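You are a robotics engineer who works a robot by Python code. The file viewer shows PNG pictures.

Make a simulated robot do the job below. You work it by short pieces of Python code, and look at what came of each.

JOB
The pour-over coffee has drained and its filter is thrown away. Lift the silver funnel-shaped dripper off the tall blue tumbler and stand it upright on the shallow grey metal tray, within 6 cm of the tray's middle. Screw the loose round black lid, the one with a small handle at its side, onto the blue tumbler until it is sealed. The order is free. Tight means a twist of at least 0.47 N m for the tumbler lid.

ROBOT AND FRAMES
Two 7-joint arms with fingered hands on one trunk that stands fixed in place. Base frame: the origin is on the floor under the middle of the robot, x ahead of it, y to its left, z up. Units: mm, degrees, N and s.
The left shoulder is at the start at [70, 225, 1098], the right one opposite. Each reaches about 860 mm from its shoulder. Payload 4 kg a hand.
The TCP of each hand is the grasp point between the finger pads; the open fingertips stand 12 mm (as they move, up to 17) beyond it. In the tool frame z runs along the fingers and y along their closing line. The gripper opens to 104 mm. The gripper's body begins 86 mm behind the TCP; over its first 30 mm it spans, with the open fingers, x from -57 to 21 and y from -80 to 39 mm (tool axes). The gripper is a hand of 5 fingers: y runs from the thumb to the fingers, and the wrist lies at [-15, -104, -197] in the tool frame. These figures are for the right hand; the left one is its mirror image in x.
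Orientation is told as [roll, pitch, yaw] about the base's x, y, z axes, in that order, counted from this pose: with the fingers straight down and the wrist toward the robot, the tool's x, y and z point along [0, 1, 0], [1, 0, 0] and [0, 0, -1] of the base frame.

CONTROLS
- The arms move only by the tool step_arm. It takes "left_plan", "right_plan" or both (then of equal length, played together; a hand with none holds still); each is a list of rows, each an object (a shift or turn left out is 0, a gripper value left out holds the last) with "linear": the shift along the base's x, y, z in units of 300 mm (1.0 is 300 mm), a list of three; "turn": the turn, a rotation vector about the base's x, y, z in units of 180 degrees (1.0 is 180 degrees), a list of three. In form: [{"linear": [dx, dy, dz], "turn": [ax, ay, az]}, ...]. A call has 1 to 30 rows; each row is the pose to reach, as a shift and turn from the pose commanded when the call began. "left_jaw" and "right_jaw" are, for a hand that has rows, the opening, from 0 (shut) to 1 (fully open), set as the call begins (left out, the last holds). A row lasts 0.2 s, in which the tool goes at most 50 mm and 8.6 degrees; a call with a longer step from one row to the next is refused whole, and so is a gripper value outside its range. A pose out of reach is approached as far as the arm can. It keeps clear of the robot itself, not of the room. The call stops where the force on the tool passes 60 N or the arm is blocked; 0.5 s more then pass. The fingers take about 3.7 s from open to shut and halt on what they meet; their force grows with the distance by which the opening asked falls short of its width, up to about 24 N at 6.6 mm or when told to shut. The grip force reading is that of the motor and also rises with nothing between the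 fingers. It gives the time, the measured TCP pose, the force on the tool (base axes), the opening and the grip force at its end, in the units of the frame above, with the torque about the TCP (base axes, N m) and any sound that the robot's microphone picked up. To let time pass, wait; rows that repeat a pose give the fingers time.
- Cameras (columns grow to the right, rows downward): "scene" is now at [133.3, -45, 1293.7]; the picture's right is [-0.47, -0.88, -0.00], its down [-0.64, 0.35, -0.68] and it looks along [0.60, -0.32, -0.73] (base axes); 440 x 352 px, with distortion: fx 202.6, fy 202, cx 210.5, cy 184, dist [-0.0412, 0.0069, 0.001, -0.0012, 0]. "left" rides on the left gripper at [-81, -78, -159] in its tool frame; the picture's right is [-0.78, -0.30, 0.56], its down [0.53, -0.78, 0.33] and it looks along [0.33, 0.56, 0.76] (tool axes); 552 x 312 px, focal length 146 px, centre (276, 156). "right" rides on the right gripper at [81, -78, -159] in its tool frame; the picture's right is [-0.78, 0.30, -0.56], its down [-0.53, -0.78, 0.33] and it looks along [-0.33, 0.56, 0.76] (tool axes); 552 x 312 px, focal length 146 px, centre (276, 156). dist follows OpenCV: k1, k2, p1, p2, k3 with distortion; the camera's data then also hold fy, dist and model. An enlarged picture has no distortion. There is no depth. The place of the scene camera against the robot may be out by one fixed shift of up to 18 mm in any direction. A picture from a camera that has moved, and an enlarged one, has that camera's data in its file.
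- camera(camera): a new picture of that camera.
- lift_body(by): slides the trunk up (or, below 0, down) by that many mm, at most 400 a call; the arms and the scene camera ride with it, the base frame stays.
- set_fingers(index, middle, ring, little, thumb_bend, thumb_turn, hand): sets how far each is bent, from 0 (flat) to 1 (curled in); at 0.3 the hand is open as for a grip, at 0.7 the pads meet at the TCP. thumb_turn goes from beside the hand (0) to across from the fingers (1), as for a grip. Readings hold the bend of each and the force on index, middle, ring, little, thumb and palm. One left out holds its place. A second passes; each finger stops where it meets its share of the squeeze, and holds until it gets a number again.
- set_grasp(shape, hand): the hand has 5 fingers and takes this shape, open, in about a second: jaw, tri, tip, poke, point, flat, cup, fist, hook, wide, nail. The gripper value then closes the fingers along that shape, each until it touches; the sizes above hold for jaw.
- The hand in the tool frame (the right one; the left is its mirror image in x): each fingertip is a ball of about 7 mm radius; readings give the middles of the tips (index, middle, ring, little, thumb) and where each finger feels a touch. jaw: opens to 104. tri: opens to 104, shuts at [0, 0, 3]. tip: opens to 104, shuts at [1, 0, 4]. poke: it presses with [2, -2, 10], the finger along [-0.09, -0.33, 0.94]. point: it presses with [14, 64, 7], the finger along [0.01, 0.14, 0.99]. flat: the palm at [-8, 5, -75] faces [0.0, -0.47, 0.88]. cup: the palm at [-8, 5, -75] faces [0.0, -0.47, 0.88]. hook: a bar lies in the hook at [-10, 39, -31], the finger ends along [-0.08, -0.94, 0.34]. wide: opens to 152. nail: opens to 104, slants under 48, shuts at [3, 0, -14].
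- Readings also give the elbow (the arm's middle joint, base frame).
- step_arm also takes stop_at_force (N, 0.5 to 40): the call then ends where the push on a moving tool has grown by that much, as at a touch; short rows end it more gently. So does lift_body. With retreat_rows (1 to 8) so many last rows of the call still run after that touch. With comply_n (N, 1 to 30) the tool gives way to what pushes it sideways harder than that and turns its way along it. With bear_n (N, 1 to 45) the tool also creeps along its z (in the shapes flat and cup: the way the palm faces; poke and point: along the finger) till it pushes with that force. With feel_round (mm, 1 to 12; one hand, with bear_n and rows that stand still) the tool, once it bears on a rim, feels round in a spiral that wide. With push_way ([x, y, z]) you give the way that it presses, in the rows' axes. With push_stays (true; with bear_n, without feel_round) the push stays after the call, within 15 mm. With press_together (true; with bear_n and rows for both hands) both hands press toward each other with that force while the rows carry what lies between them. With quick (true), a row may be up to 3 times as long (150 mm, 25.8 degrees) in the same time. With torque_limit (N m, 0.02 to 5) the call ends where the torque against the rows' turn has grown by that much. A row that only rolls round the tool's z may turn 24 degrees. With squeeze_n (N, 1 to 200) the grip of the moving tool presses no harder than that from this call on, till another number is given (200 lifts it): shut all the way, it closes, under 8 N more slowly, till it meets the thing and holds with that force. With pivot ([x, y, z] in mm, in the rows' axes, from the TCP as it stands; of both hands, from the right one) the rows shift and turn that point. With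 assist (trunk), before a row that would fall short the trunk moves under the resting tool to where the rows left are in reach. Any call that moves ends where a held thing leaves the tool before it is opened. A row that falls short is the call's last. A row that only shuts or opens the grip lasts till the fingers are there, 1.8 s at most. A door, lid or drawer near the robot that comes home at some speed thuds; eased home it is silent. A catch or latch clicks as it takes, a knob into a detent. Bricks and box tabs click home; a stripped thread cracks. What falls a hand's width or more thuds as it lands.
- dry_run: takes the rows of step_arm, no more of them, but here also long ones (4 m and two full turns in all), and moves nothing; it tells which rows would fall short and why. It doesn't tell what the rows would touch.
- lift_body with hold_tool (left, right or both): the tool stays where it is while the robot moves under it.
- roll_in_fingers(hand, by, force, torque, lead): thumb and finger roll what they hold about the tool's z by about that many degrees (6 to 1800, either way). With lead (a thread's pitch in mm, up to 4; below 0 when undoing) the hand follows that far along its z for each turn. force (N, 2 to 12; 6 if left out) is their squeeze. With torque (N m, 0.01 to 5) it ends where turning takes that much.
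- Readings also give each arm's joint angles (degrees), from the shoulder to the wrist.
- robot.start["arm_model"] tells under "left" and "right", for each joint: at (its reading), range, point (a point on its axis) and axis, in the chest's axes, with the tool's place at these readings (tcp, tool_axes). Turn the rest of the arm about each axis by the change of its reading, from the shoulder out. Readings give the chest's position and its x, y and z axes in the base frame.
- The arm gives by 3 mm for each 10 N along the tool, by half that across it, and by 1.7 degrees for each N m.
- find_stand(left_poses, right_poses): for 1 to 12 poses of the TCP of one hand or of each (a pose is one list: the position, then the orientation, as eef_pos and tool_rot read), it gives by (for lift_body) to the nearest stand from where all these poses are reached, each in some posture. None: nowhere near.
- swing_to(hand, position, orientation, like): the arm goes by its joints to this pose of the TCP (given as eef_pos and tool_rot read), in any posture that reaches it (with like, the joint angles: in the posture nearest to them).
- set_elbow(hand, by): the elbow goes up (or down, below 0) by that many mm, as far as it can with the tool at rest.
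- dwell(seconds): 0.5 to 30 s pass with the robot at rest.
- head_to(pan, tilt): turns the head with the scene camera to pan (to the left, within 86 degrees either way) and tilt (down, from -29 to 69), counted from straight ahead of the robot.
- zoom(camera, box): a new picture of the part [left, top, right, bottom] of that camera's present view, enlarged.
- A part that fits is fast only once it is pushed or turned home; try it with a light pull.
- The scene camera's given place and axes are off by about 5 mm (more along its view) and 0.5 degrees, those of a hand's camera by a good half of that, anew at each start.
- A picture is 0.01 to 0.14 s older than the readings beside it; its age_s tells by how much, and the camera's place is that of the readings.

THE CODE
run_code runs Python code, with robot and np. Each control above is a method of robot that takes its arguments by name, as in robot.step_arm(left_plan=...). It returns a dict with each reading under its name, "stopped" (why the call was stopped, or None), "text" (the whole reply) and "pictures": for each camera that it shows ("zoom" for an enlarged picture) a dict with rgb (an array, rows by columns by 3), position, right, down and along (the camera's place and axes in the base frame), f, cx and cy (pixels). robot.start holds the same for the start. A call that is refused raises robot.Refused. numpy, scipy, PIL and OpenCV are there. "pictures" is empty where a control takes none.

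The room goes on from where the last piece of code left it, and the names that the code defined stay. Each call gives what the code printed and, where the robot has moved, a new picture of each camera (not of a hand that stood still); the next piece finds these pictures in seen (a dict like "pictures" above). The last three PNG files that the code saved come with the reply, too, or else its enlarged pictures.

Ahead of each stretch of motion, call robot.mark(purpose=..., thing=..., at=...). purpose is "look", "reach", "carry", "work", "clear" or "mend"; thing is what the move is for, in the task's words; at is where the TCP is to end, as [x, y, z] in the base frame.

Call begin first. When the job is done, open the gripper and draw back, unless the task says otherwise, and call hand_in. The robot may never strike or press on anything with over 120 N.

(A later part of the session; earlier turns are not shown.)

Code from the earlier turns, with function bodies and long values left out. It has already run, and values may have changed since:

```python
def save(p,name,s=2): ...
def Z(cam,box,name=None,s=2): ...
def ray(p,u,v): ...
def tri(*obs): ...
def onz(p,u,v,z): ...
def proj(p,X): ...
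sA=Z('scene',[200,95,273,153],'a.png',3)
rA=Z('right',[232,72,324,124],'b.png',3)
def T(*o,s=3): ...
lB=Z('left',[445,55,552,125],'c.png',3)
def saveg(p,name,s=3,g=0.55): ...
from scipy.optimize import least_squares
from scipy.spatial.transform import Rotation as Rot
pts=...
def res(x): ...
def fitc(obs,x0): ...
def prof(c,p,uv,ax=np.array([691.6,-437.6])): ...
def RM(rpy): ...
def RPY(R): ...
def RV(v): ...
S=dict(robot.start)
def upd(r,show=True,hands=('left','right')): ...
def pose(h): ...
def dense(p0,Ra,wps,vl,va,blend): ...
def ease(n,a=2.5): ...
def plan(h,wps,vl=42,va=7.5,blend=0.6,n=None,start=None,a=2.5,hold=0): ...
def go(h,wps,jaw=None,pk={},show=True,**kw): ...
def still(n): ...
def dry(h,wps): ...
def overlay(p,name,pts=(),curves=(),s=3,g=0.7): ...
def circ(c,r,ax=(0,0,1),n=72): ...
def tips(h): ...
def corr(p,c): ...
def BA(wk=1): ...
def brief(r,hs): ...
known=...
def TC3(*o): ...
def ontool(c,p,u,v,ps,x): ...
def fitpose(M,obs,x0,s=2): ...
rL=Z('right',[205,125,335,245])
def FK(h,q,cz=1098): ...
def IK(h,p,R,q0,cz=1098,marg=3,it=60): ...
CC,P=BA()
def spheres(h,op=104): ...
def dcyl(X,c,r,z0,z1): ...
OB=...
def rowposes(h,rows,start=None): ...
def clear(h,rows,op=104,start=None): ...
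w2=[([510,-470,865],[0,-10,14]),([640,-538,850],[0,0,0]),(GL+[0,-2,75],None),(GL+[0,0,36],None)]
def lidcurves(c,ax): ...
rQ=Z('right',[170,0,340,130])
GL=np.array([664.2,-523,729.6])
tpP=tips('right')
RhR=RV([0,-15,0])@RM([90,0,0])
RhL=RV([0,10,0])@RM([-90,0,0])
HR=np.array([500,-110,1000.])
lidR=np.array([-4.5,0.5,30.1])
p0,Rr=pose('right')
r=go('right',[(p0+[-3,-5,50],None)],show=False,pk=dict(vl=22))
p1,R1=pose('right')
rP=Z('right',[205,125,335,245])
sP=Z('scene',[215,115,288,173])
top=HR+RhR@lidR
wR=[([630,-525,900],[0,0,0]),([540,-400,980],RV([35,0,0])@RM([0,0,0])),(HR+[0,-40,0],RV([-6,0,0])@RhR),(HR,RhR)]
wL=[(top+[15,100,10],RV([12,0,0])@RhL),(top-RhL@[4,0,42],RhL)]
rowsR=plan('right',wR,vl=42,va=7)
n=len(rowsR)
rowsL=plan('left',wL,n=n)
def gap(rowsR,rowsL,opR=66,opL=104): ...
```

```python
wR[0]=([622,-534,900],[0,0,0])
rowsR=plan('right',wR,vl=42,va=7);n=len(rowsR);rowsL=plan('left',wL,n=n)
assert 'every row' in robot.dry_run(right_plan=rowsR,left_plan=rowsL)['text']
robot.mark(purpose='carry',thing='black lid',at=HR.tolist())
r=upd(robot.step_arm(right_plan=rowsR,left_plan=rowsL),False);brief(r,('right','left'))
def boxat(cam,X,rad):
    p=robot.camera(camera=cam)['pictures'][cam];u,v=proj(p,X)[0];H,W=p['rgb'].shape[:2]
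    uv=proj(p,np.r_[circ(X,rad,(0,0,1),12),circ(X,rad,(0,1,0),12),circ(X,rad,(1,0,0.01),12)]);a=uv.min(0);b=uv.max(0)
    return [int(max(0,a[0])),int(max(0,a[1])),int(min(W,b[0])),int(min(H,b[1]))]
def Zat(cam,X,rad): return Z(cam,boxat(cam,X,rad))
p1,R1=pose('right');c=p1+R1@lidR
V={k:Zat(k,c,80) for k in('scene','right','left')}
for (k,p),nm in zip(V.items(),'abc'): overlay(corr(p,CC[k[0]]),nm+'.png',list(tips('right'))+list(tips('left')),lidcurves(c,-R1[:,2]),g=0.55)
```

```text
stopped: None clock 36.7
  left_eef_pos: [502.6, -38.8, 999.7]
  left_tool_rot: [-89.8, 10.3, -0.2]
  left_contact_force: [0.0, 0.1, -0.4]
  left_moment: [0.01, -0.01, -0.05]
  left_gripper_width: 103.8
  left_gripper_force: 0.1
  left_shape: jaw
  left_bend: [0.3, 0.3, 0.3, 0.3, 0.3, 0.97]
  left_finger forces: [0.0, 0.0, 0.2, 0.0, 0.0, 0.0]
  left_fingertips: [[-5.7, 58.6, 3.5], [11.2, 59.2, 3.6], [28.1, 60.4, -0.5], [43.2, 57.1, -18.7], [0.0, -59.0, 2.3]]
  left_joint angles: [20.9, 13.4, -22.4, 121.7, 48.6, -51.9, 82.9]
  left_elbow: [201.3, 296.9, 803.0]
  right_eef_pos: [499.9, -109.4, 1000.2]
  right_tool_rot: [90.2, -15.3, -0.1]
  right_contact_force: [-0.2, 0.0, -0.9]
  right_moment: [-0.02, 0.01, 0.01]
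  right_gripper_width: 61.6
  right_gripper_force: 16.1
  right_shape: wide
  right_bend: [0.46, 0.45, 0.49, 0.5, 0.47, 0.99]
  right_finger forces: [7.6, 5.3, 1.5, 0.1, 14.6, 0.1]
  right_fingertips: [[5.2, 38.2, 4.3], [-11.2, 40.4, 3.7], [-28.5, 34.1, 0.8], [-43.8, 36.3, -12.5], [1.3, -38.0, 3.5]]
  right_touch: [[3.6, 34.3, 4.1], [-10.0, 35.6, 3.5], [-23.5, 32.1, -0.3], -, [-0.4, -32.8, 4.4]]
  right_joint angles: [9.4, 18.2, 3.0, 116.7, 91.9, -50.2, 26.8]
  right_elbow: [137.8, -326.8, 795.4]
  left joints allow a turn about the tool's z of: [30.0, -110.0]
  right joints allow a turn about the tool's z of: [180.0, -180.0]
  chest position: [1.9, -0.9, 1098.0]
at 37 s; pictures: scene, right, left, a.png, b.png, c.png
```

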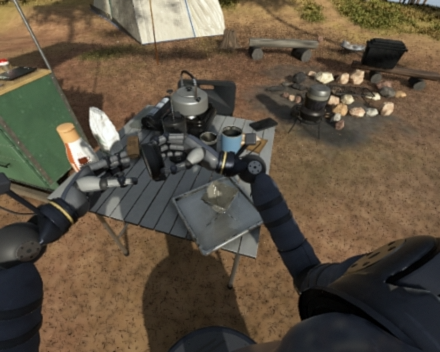

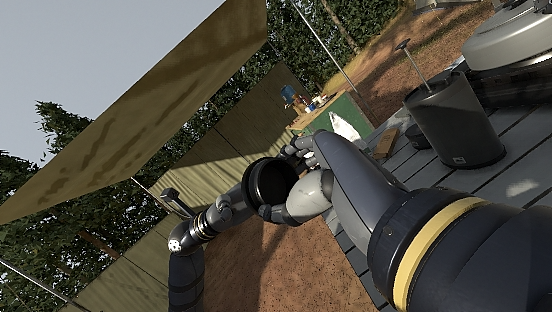

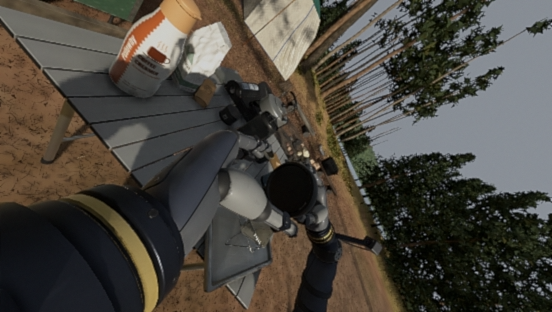

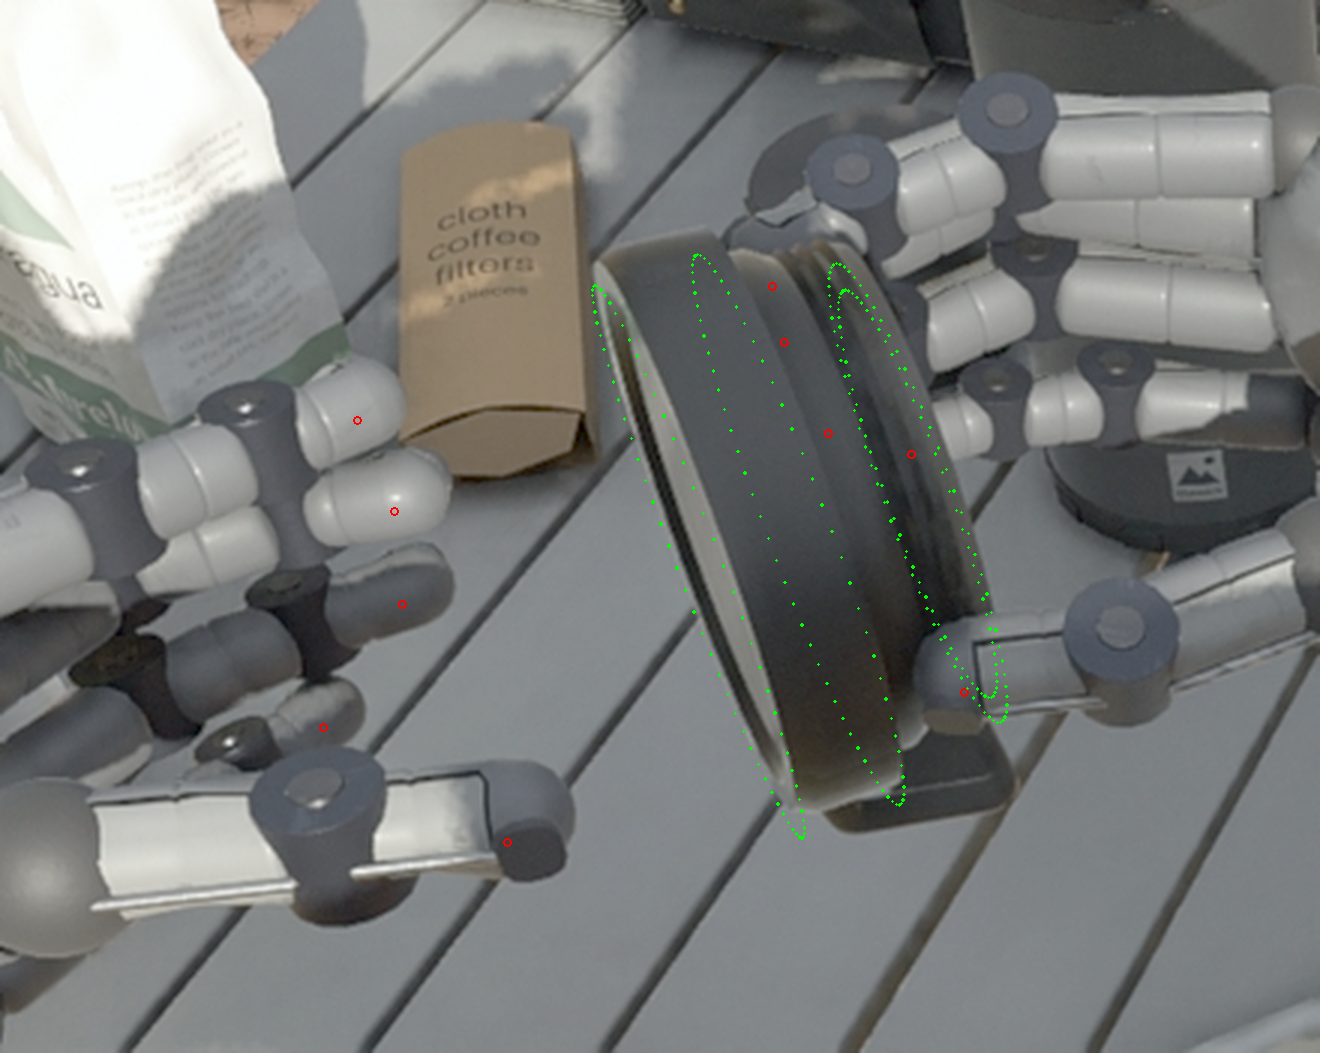

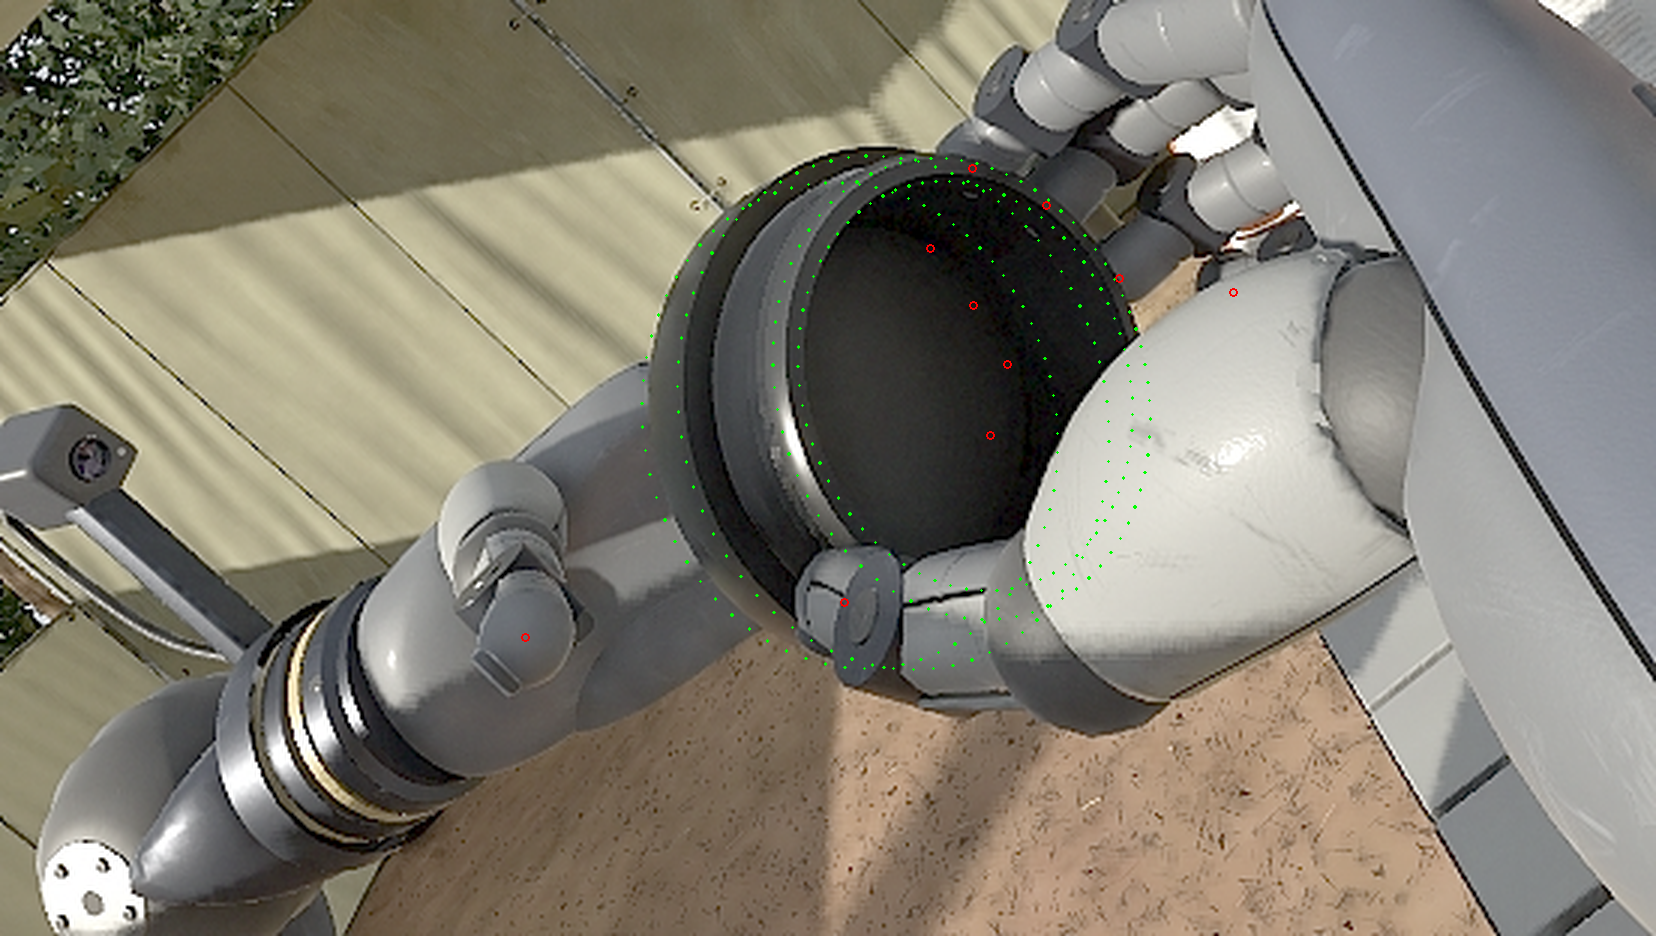

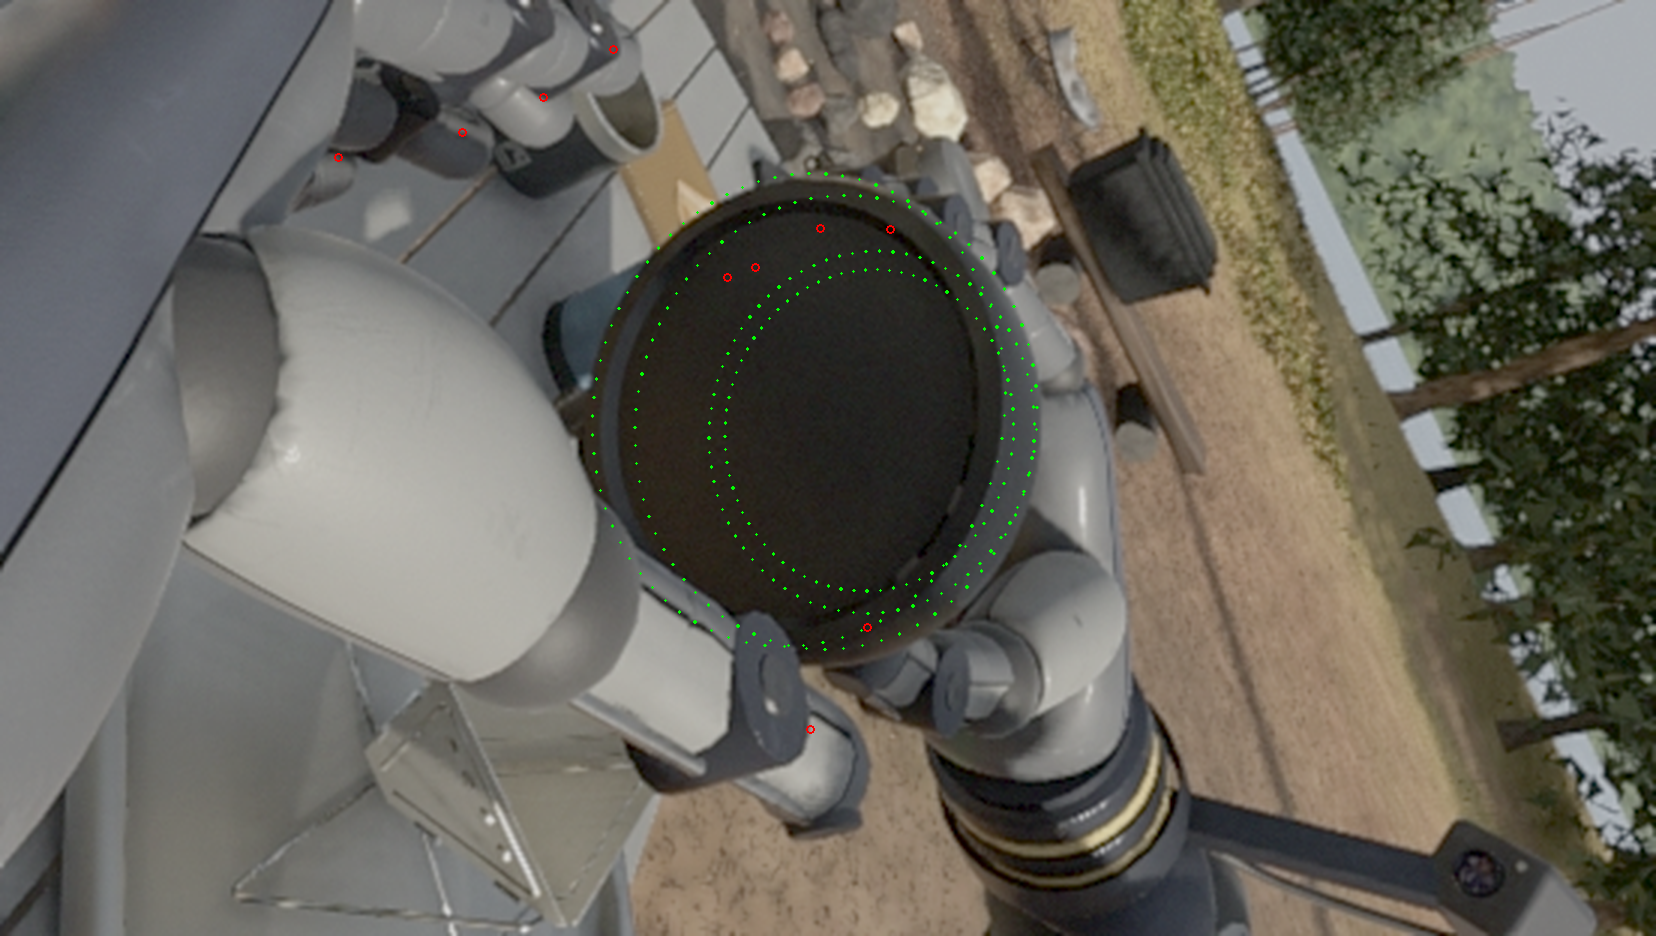

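```python
tl=tips('left');tr=tips('right');VH=dict(V)
known+=[('l',V['left'],612,68,tl[0]),('l',V['left'],540,117,tl[1]),('l',V['left'],460,146,tl[2]),('l',V['left'],335,172,tl[3]),('l',V['left'],825,770,tl[4]),
('s',V['scene'],365,402,tl[0]),('s',V['scene'],405,490,tl[1]),('s',V['scene'],412,585,tl[2]),('s',V['scene'],328,712,tl[3]),('s',V['scene'],515,812,tl[4]),('s',V['scene'],963,672,tr[4]),('r',V['right'],527,630,tl[4])]
circs={'rimI':([681,-434,870.5,38.4],[('s',sA,[(394,670),(430,727),(500,760),(620,764),(700,740),(752,680),(420,612)]),('r',rA,[(415,570),(440,497),(500,472),(470,715),(560,795),(660,825),(735,790),(760,700)]),('l',lB,[(737,50),(800,140),(950,200),(1100,214),(1400,180),(1600,100)]),('r',rL,np.array([(269,410),(282,360),(330,339),(400,370),(446,460),(425,518),(380,531),(310,495)])*1.5),('r',rQ,np.array([(310,140),(340,78),(410,54),(550,97),(700,218),(800,365),(823,470),(790,545),(715,565),(560,507),(420,390),(330,255)])*1.5)])}
def key(c,p):return (c,)+tuple(np.round(p['position'],1))
def BA2():
    names=list(pts);X0=np.array([P[n] if n in P else TC3(*pts[n])[0] for n in names])
    ks=sorted({key(c,p) for n in names for c,p,u,v in pts[n]}|{key(o[0],o[1]) for o in known}|{key(o[0],o[1]) for v in circs.values() for o in v[1]});ki={k:i for i,k in enumerate(ks)}
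    n1=18+6*len(ks);n2=n1+X0.size
    def res(x):
        C={'s':x[:6],'r':x[6:12],'l':x[12:18]};N=x[18:n1].reshape(-1,6);X=x[n1:n2].reshape(-1,3);Cs=x[n2:].reshape(-1,4);r=[];cache={}
        def cam(c,p):
            if id(p) not in cache: cache[id(p)]=corr(p,C[c]+N[ki[key(c,p)]])
            return cache[id(p)]
        for n,Xi in zip(names,X):
            for c,p,u,v in pts[n]:
                r+=list((proj(cam(c,p),Xi)[0]-[u/3,v/3])/max(0.8,p['f']/1000)/(3 if n.startswith(('tray','h','Nr')) else 1))
        for c,p,u,v,Xk in known:
            r+=list((proj(cam(c,p),Xk)[0]-[u/3,v/3])/p['f']*np.linalg.norm(Xk-p['position'])/1.5)
        for (x0,obs),cc in zip(circs.values(),Cs):
            for c,p,uv in obs:
                for u,v in uv:
                    o,d=ray(cam(c,p),u/3,v/3);Y=o+d*(cc[2]-o[2])/d[2];r.append((np.hypot(*(Y[:2]-cc[:2]))-cc[3])/0.6)
        r+=list(C['s'][:3]/10)+list(C['s'][3:]/0.5)+list(C['r'][:3]/2.5)+list(C['r'][3:]/0.3)+list(C['l'][:3]/2.5)+list(C['l'][3:]/0.3)+list((N/[.8,.8,.8,.15,.15,.15]).ravel())
        return np.array(r)
    o=least_squares(res,np.r_[np.zeros(n1),X0.ravel(),np.ravel([v[0] for v in circs.values()])],max_nfev=6)
    C={'s':o.x[:6],'r':o.x[6:12],'l':o.x[12:18]};print({k:v.round(2).tolist() for k,v in C.items()},np.sqrt(np.mean(o.fun**2)),np.abs(o.fun).max());print(o.x[n2:].round(1))
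    return C,dict(zip(names,o.x[n1:n2].reshape(-1,3).round(1))),dict(zip(ks,o.x[18:n1].reshape(-1,6)))
CC,P,NN=BA2();print({k:P[k].tolist() for k in ('tabC','h2','pouch','stitch','footL','footN','trayL','trayN')})
for k,v in NN.items():print(k,v.round(2))
def fitlid(obs,c0,ax0,s=3,dims=None,prior=5):
    # obs: (cam,pic,ring,uvs); ring=(offset along axis,radius)
    ax0=np.array(ax0,float);a=np.cross(ax0,[1,.1,.2]);a/=np.linalg.norm(a);b=np.cross(ax0,a)
    def f(x):
        ax=ax0+a*x[3]/57.3+b*x[4]/57.3;ax/=np.linalg.norm(ax);r=[]
        for c,p,(h,R),uv in obs:
            q=corr(p,CC[c]+NN.get(key(c,p),0));C=proj(q,circ(x[:3]+h*ax,R,ax,360));T=np.roll(C,-1,0)-np.roll(C,1,0);T/=np.linalg.norm(T,axis=1)[:,None];sc=((x[:3]-q['position'])@q['along'])/q['f']
            for u,v in uv:
                d=np.array([u,v])/s-C;i=np.argmin((d**2).sum(1));r.append((d[i,0]*T[i,1]-d[i,1]*T[i,0])*sc)
        return np.r_[r,x[3:]/prior*0.5]
    o=least_squares(f,np.r_[c0,0,0]);ax=ax0+a*o.x[3]/57.3+b*o.x[4]/57.3
    return o.x[:3],ax/np.linalg.norm(ax),np.sqrt(np.mean(o.fun**2))
for (k,p),nm in zip(V.items(),'abc'): saveg(p,nm+'.png',3,0.45)
```

```text
{'s': [-1.21, -2.84, -5.23, -0.39, 0.15, 0.07], 'r': [-3.79, 0.51, -1.44, -0.08, -0.01, 0.2], 'l': [1.76, -0.85, -3.31, -0.11, 0.54, -0.17]} 0.5682330038543781 2.178907467908573
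[ 682.3 -435.8  868.3   38.6]
{'tabC': [284.7, -283.3, 700.1], 'h2': [640.0, -582.4, 733.2], 'pouch': [854.8, -488.0, 701.0], 'stitch': [684.2, -603.1, 705.2], 'footL': [730.7, -371.3, 867.2], 'footN': [618.7, -388.5, 867.6], 'trayL': [594.0, -147.9, 721.4], 'trayN': [367.7, -154.8, 725.0]}
('l', np.float64(439.5), np.float64(120.8), np.float64(1092.7)) [ 0.04 -0.5   0.13  0.07  0.01  0.  ]
('l', np.float64(532.2), np.float64(-91.5), np.float64(1229.8)) [ 0.14  0.41 -0.47 -0.1   0.13 -0.05]
('r', np.float64(272.0), np.float64(-311.8), np.float64(865.2)) [ 0.   -0.02  0.01  0.01 -0.   -0.  ]
('r', np.float64(277.8), np.float64(-388.0), np.float64(1229.2)) [-0.46 -0.17  0.35 -0.02 -0.15 -0.08]
('r', np.float64(404.0), np.float64(-268.3), np.float64(1057.3)) [ 0.    0.39 -0.16 -0.06 -0.01 -0.02]
('r', np.float64(539.9), np.float64(-261.2), np.float64(1078.9)) [-0.17  0.32 -0.81  0.01  0.01  0.01]
('r', np.float64(550.9), np.float64(-274.3), np.float64(1058.6)) [ 0.39  0.79 -0.27 -0.18  0.06 -0.08]
('r', np.float64(551.7), np.float64(-274.6), np.float64(1081.2)) [ 0.18  0.05  0.05 -0.01  0.06 -0.01]
('r', np.float64(586.9), np.float64(-442.2), np.float64(924.3)) [-0.5  -0.32 -0.37  0.05  0.   -0.02]
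('r', np.float64(660.3), np.float64(-321.8), np.float64(1104.5)) [-0.18 -1.1   0.74  0.07  0.02  0.06]
('r', np.float64(668.2), np.float64(-320.9), np.float64(1146.4)) [0.35 0.11 0.32 0.11 0.   0.19]
('s', np.float64(133.2), np.float64(-44.9), np.float64(1293.5)) [-0.06 -0.1   0.03 -0.   -0.01  0.  ]
('s', np.float64(133.3), np.float64(-45.0), np.float64(1293.7)) [ 0.09 -0.11  0.06 -0.    0.05  0.04]
('s', np.float64(133.3), np.float64(-44.9), np.float64(1293.9)) [-0.1   0.35 -0.08 -0.09 -0.05 -0.05]
('s', np.float64(133.4), np.float64(-45.0), np.float64(1293.5)) [ 0.06 -0.17 -0.04  0.06  0.03  0.01]
at 37 s; pictures: a.png, b.png, c.png
```

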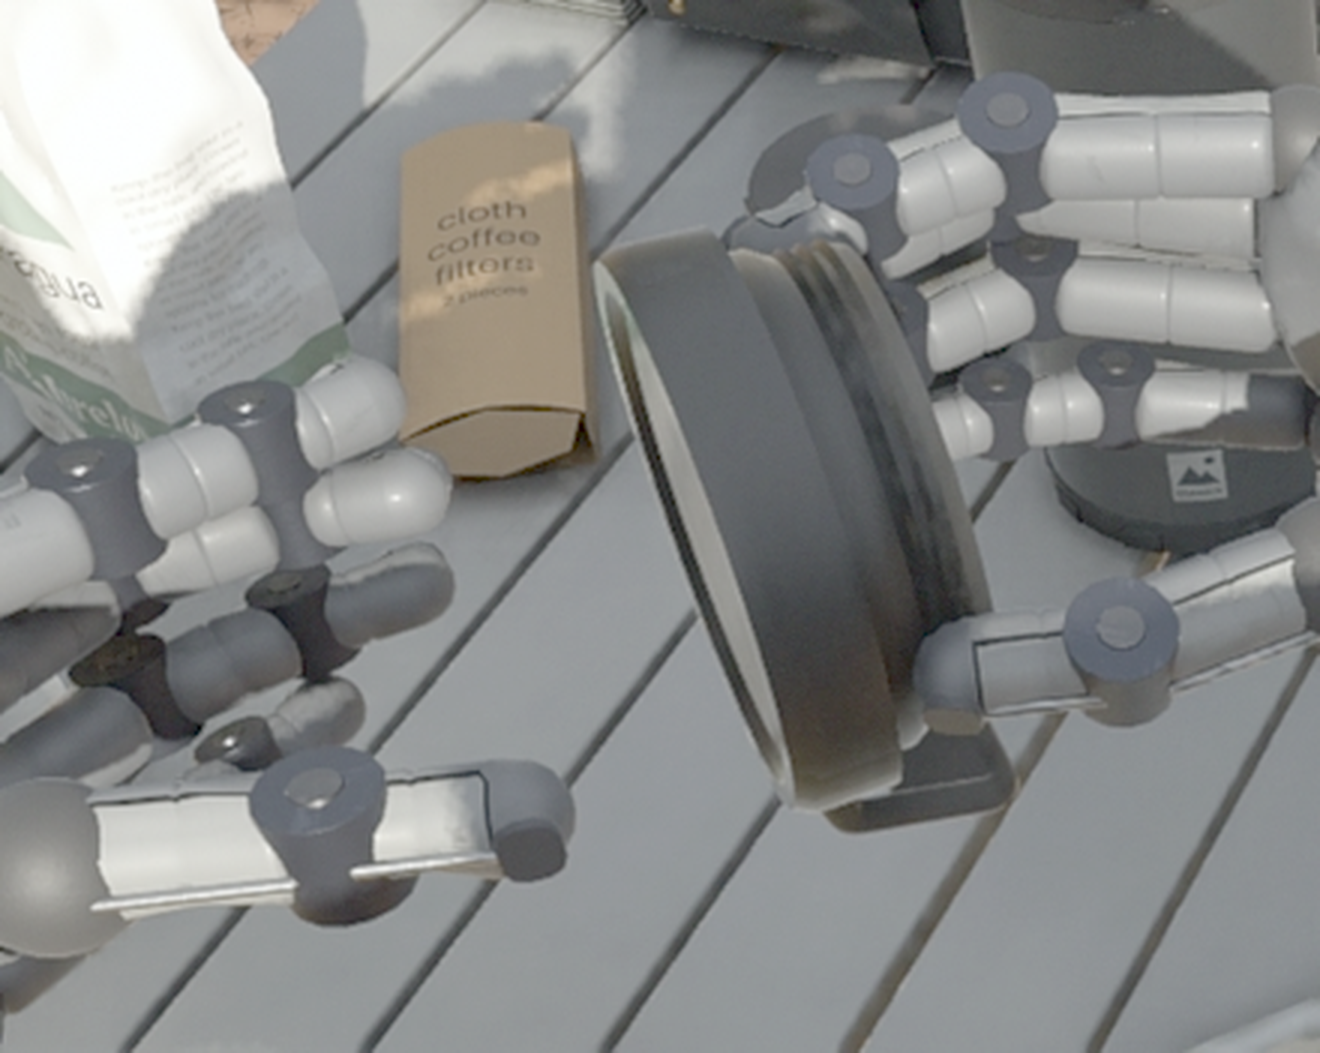

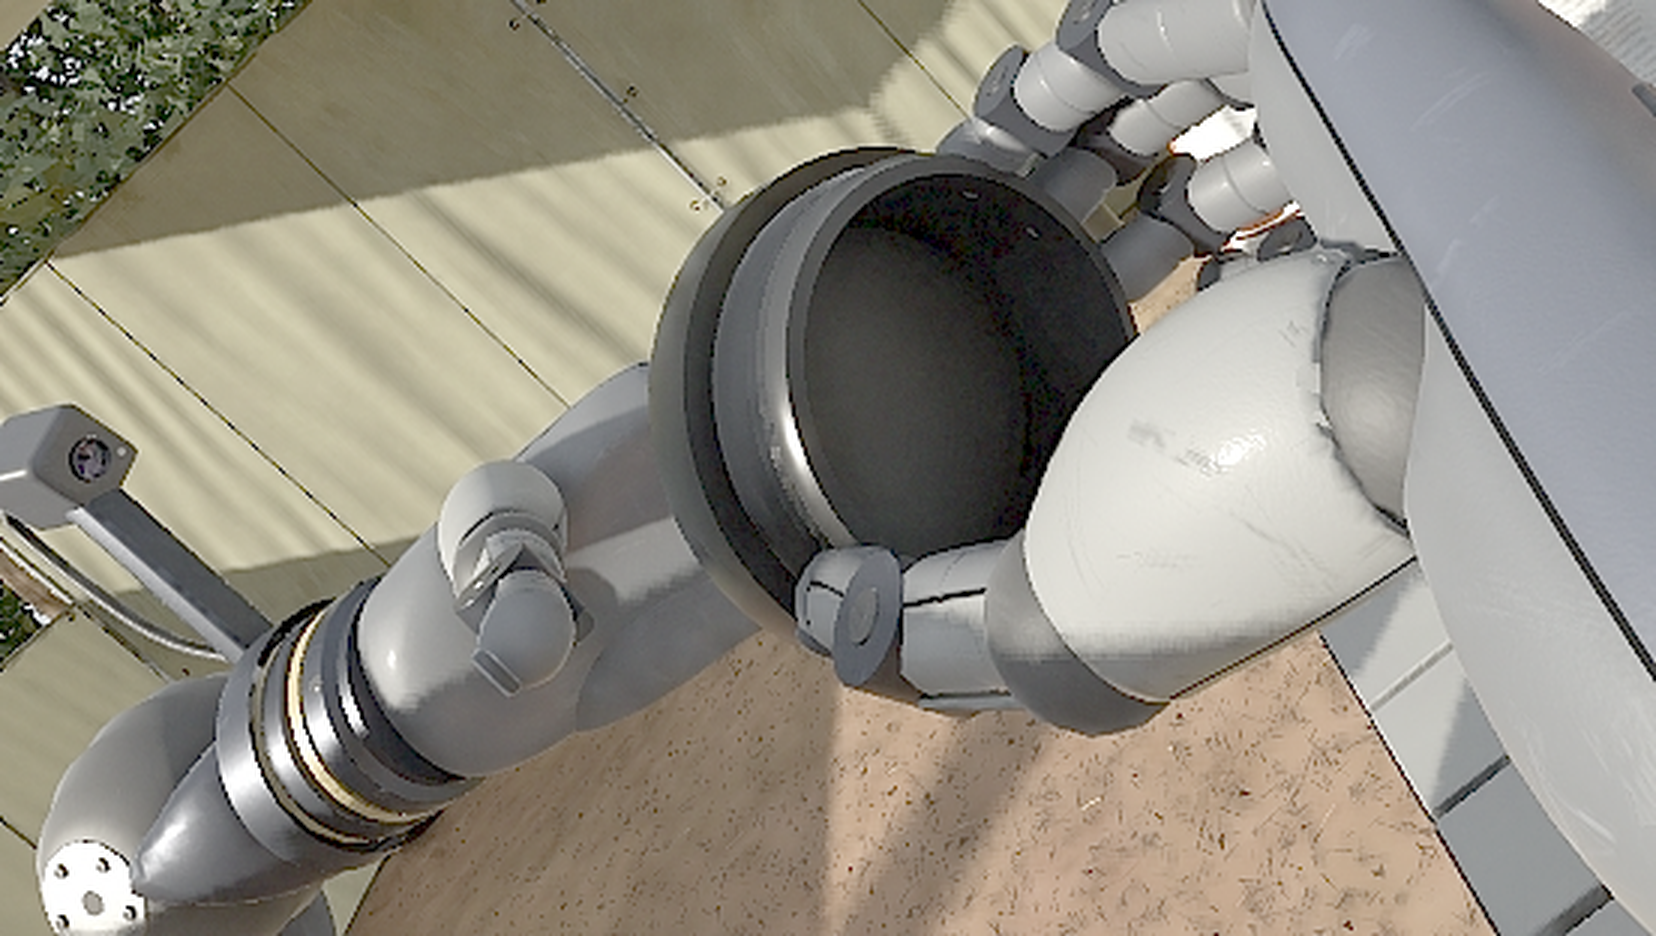

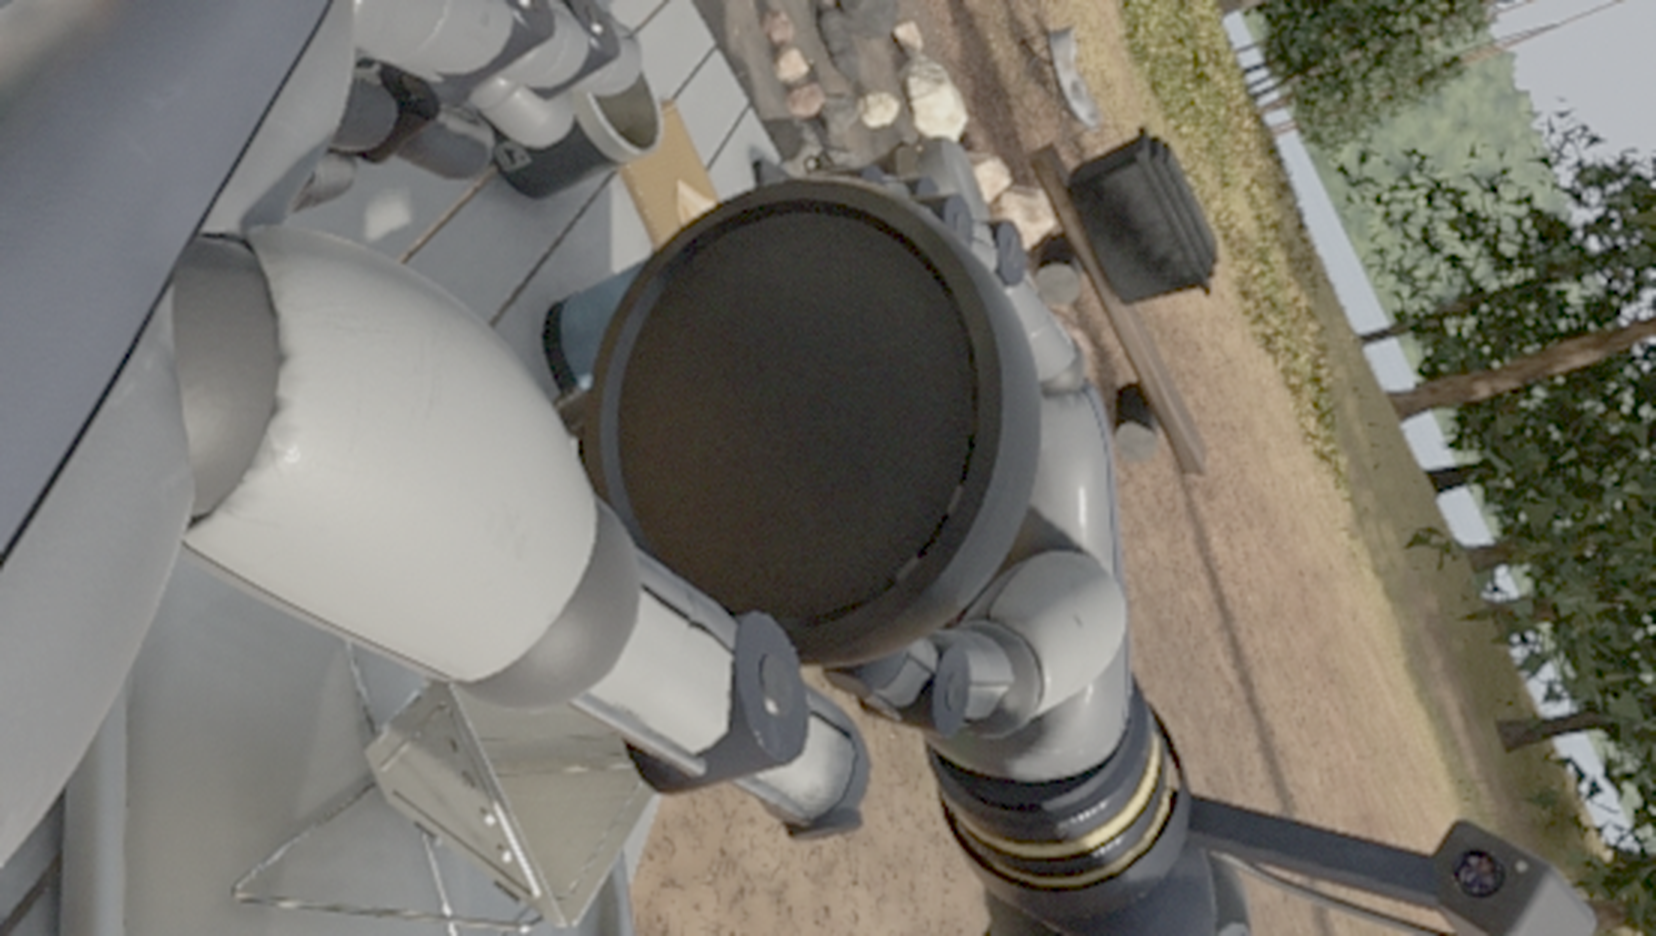

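```python
DIM={'top':[0,42.3],'fl':[16.5,42.7],'po':[34,36],'pi':[34,32]}
def fitlid(obs,c0,ax0,s=3,free=False,prior=5):
    ax0=np.array(ax0,float);a=np.cross(ax0,[1,.1,.2]);a/=np.linalg.norm(a);b=np.cross(ax0,a)
    def dm(x): return {'top':[0,x[5]],'fl':[x[6],x[7]],'po':[x[8],x[9]],'pi':[x[8],x[10]]} if free else DIM
    def f(x):
        ax=ax0+a*x[3]/57.3+b*x[4]/57.3;ax/=np.linalg.norm(ax);r=[]
        for c,p,k,uv in obs:
            h,R=dm(x)[k]
            q=corr(p,CC[c]+NN.get(key(c,p),0));C=proj(q,circ(x[:3]+h*ax,R,ax,360));T=np.roll(C,-1,0)-np.roll(C,1,0);T/=np.linalg.norm(T,axis=1)[:,None];sc=((x[:3]-q['position'])@q['along'])/q['f']
            for u,v in uv:
                d=np.array([u,v])/s-C;i=np.argmin((d**2).sum(1));r.append((d[i,0]*T[i,1]-d[i,1]*T[i,0])*sc)
        return np.r_[r,x[3:5]/prior*0.5]
    o=least_squares(f,np.r_[c0,0,0,[42.3,16.5,42.7,34,36,32] if free else []],diff_step=None);ax=ax0+a*o.x[3]/57.3+b*o.x[4]/57.3
    if free:print(dm(o.x.round(1)));DIM.update(dm(o.x))
    return o.x[:3],ax/np.linalg.norm(ax),np.sqrt(np.mean(o.fun**2))
obs=[('s',V['scene'],'top',[(600,261),(595,285),(615,380),(660,520),(720,680),(765,775),(795,808),(790,730),(748,570),(690,410),(635,300)]),
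('s',V['scene'],'fl',[(712,231),(745,290),(790,390),(840,520),(880,650),(901,750),(897,785)]),
('s',V['scene'],'po',[(880,285),(925,385),(965,505),(990,600)]),
('r',V['right'],'pi',[(803,360),(820,255),(870,195),(950,173),(1030,200),(1090,265),(1120,335),(818,450),(860,535)]),
('r',V['right'],'po',[(786,360),(803,250),(950,154),(1100,248),(1135,328),(803,450),(840,530)]),
('r',V['right'],'fl',[(684,380),(700,480),(745,572),(700,270),(880,147)]),
('r',V['right'],'top',[(648,400),(668,505),(715,585),(780,638),(662,315)]),
('l',V['left'],'top',[(583,430),(600,345),(655,250),(740,194),(810,180),(1001,390),(985,480),(935,570),(860,628),(975,280)]),
('l',V['left'],'fl',[(1041,420),(1025,510),(975,598),(900,650),(830,667),(1020,320)])]
p1,R1=pose('right');c,ax,e=fitlid(obs,p1+R1@lidR+[2,0,0],-R1[:,2],free=True);print(c.round(1),ax.round(3),e,(R1.T@(c-p1)).round(1),(R1.T@ax).round(3))
def lidcurves(c,ax): return [circ(np.array(c)+h*np.array(ax),R,ax) for h,R in DIM.values()]
for (k,p),nm in zip(V.items(),'abc'): overlay(corr(p,CC[k[0]]+NN.get(key(k[0],p),0)),nm+'.png',list(tips('right'))+list(tips('left')),lidcurves(c,ax),g=0.55,s=2)
pl,Rl=pose('left');print((Rl.T@(c-pl)).round(1),(Rl.T@ax).round(3))
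```

```text
{'top': [0, np.float64(41.9)], 'fl': [np.float64(14.8), np.float64(43.2)], 'po': [np.float64(32.4), np.float64(36.3)], 'pi': [np.float64(32.4), np.float64(33.3)]}
[503.  -78.1 995.7] [ 0.002 -0.999 -0.038] 0.9347370961612096 [-5.2  1.7 31.3] [-0.034 -0.006 -0.999]
[ 3.7  1.2 39.3] [0.033 0.012 0.999]
at 37 s; pictures: a.png, b.png, c.png
```

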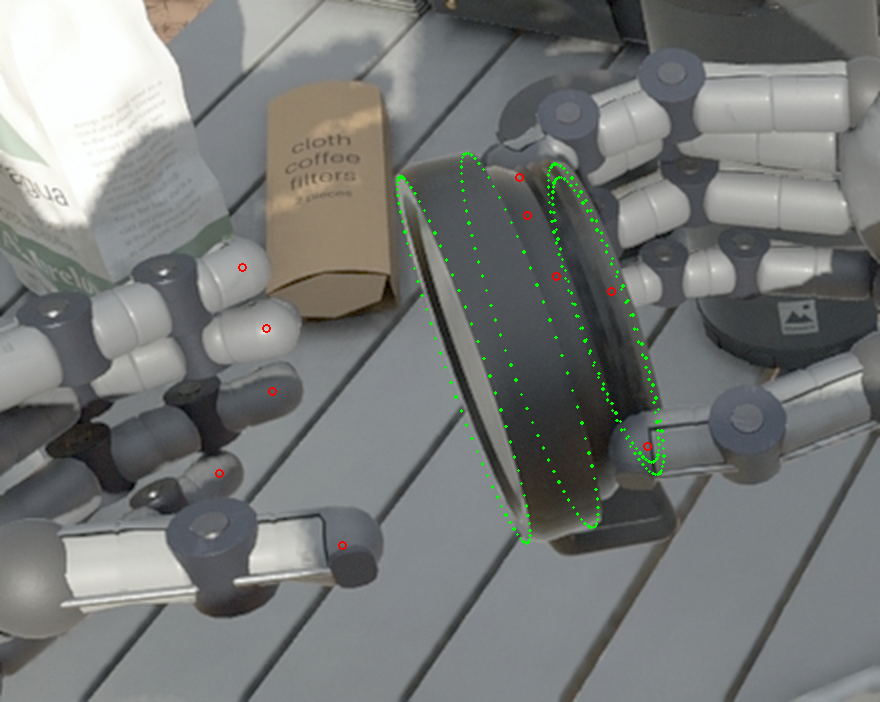

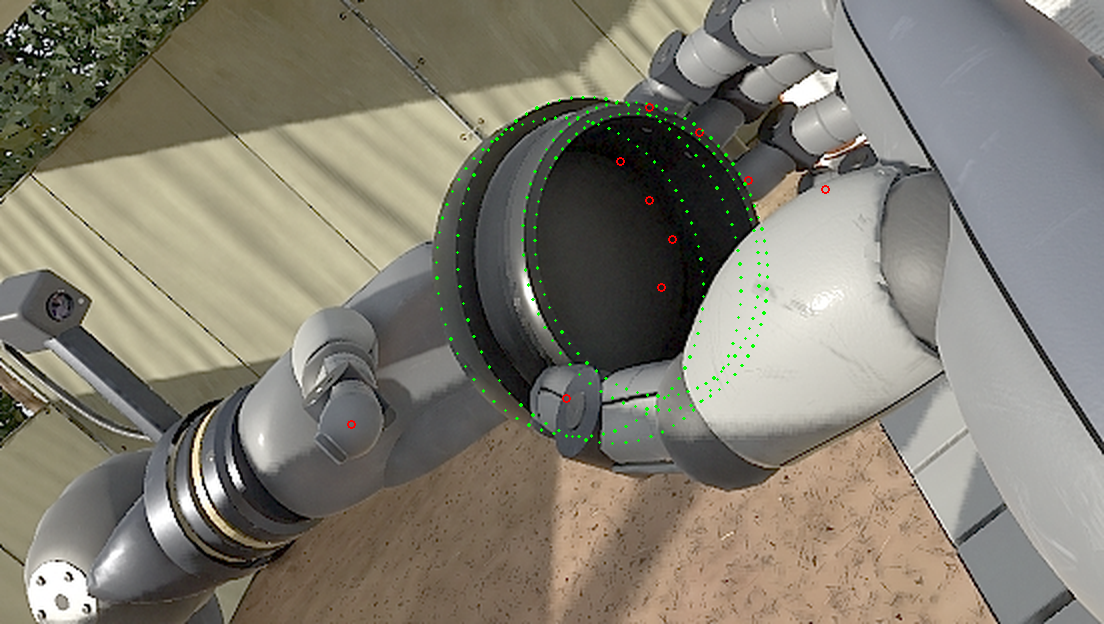

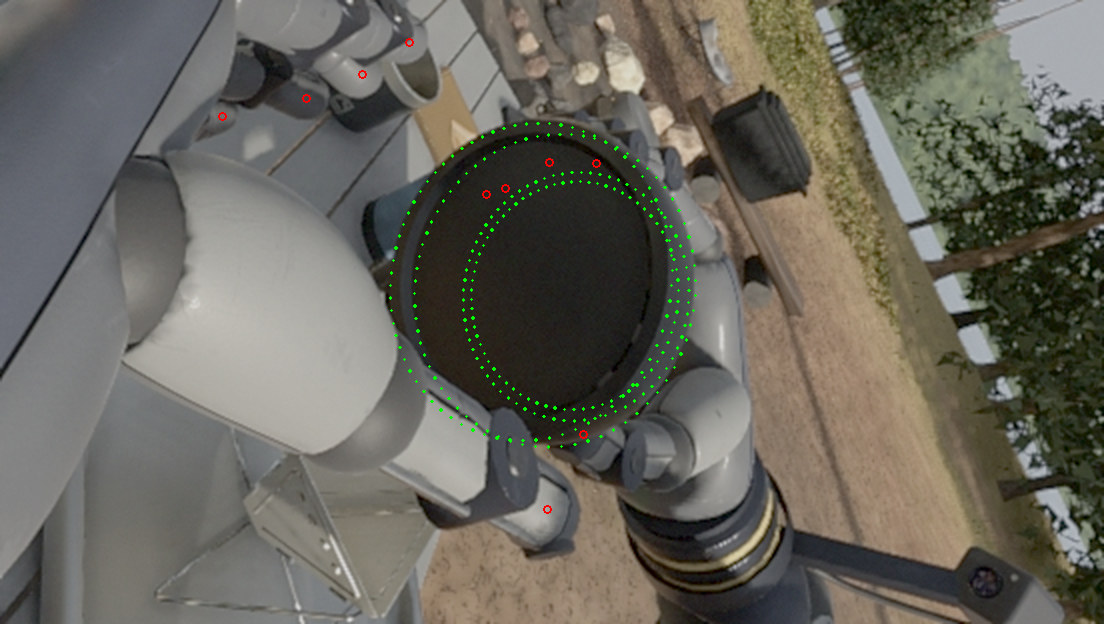

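```python
def align(R,ax):
    z=R[:,2];v=np.cross(z,ax);return Rot.from_rotvec(v/np.linalg.norm(v)*np.arcsin(np.linalg.norm(v))).as_matrix()@R
axm=ax*0.6-R1[:,2]*0.4;axm/=np.linalg.norm(axm)
RL=align(Rl,axm);GLft=c-RL@[3.5,0,-5]
print(dry('left',[(GLft,RL),([540,30,1010],[-40,0,20]),([590,-75,940],[0,0,65]),([590,-75,900],[0,0,65])]+[([590,-75,882],[0,0,y]) for y in (30,0,-40,-80,-100,-115,-60,0,30,65)]))
robot.mark(purpose='reach',thing='black lid',at=GLft.round().tolist())
r=go('left',[(GLft,RL)],show=False,pk=dict(vl=14));brief(r,('left',));print(S['right_contact_force'])
pl,Rl=pose('left');print((Rl.T@(c-pl)).round(1))
V={k:Zat(k,c,80) for k in('scene','right','left')}
for (k,p),nm in zip(V.items(),'abc'): overlay(corr(p,CC[k[0]]),nm+'.png',list(tips('left')),[],g=0.55,s=2)
```

```text
left hand would fall short: row 14 (row 14: the arm would meet the other arm; short by 0.0 mm and 32.0 degrees; the last pose is in reach with the trunk moved by -50.0 mm; with assist the robot looks for a place from which the rows are in reach)
left fingertips at the last pose, as now bent (base frame): [[619.0, -25.0, 879.0], [604.0, -17.0, 878.0], [589.0, -8.0, 882.0], [575.0, -5.0, 901.0], [564.0, -128.0, 880.0]]
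stopped: None clock 38.3
  left_eef_pos: [503.1, -82.7, 998.7]
  left_tool_rot: [-88.8, 10.0, 0.1]
  left_contact_force: [-0.1, 0.2, -0.4]
  left_moment: [0.04, 0.01, 0.03]
  left_gripper_width: 103.8
  left_gripper_force: 0.2
  left_shape: jaw
  left_bend: [0.3, 0.3, 0.3, 0.3, 0.3, 0.97]
  left_finger forces: [0.0, 0.0, 0.0, 0.0, 0.0, 0.0]
  left_fingertips: [[-5.7, 58.6, 3.5], [11.2, 59.2, 3.6], [28.1, 60.4, -0.5], [43.2, 57.1, -18.7], [0.0, -59.0, 2.3]]
  left_joint angles: [25.7, 12.6, -31.6, 119.5, 39.4, -48.9, 91.6]
  left_elbow: [226.5, 288.6, 809.5]
  left joints allow a turn about the tool's z of: [360.0, -110.0]
  chest position: [0.9, -0.4, 1096.7]
[0.0, -0.3, -0.1]
[ 3.   0.4 -4.6]
at 38 s; pictures: scene, left, a.png, b.png, c.png
```

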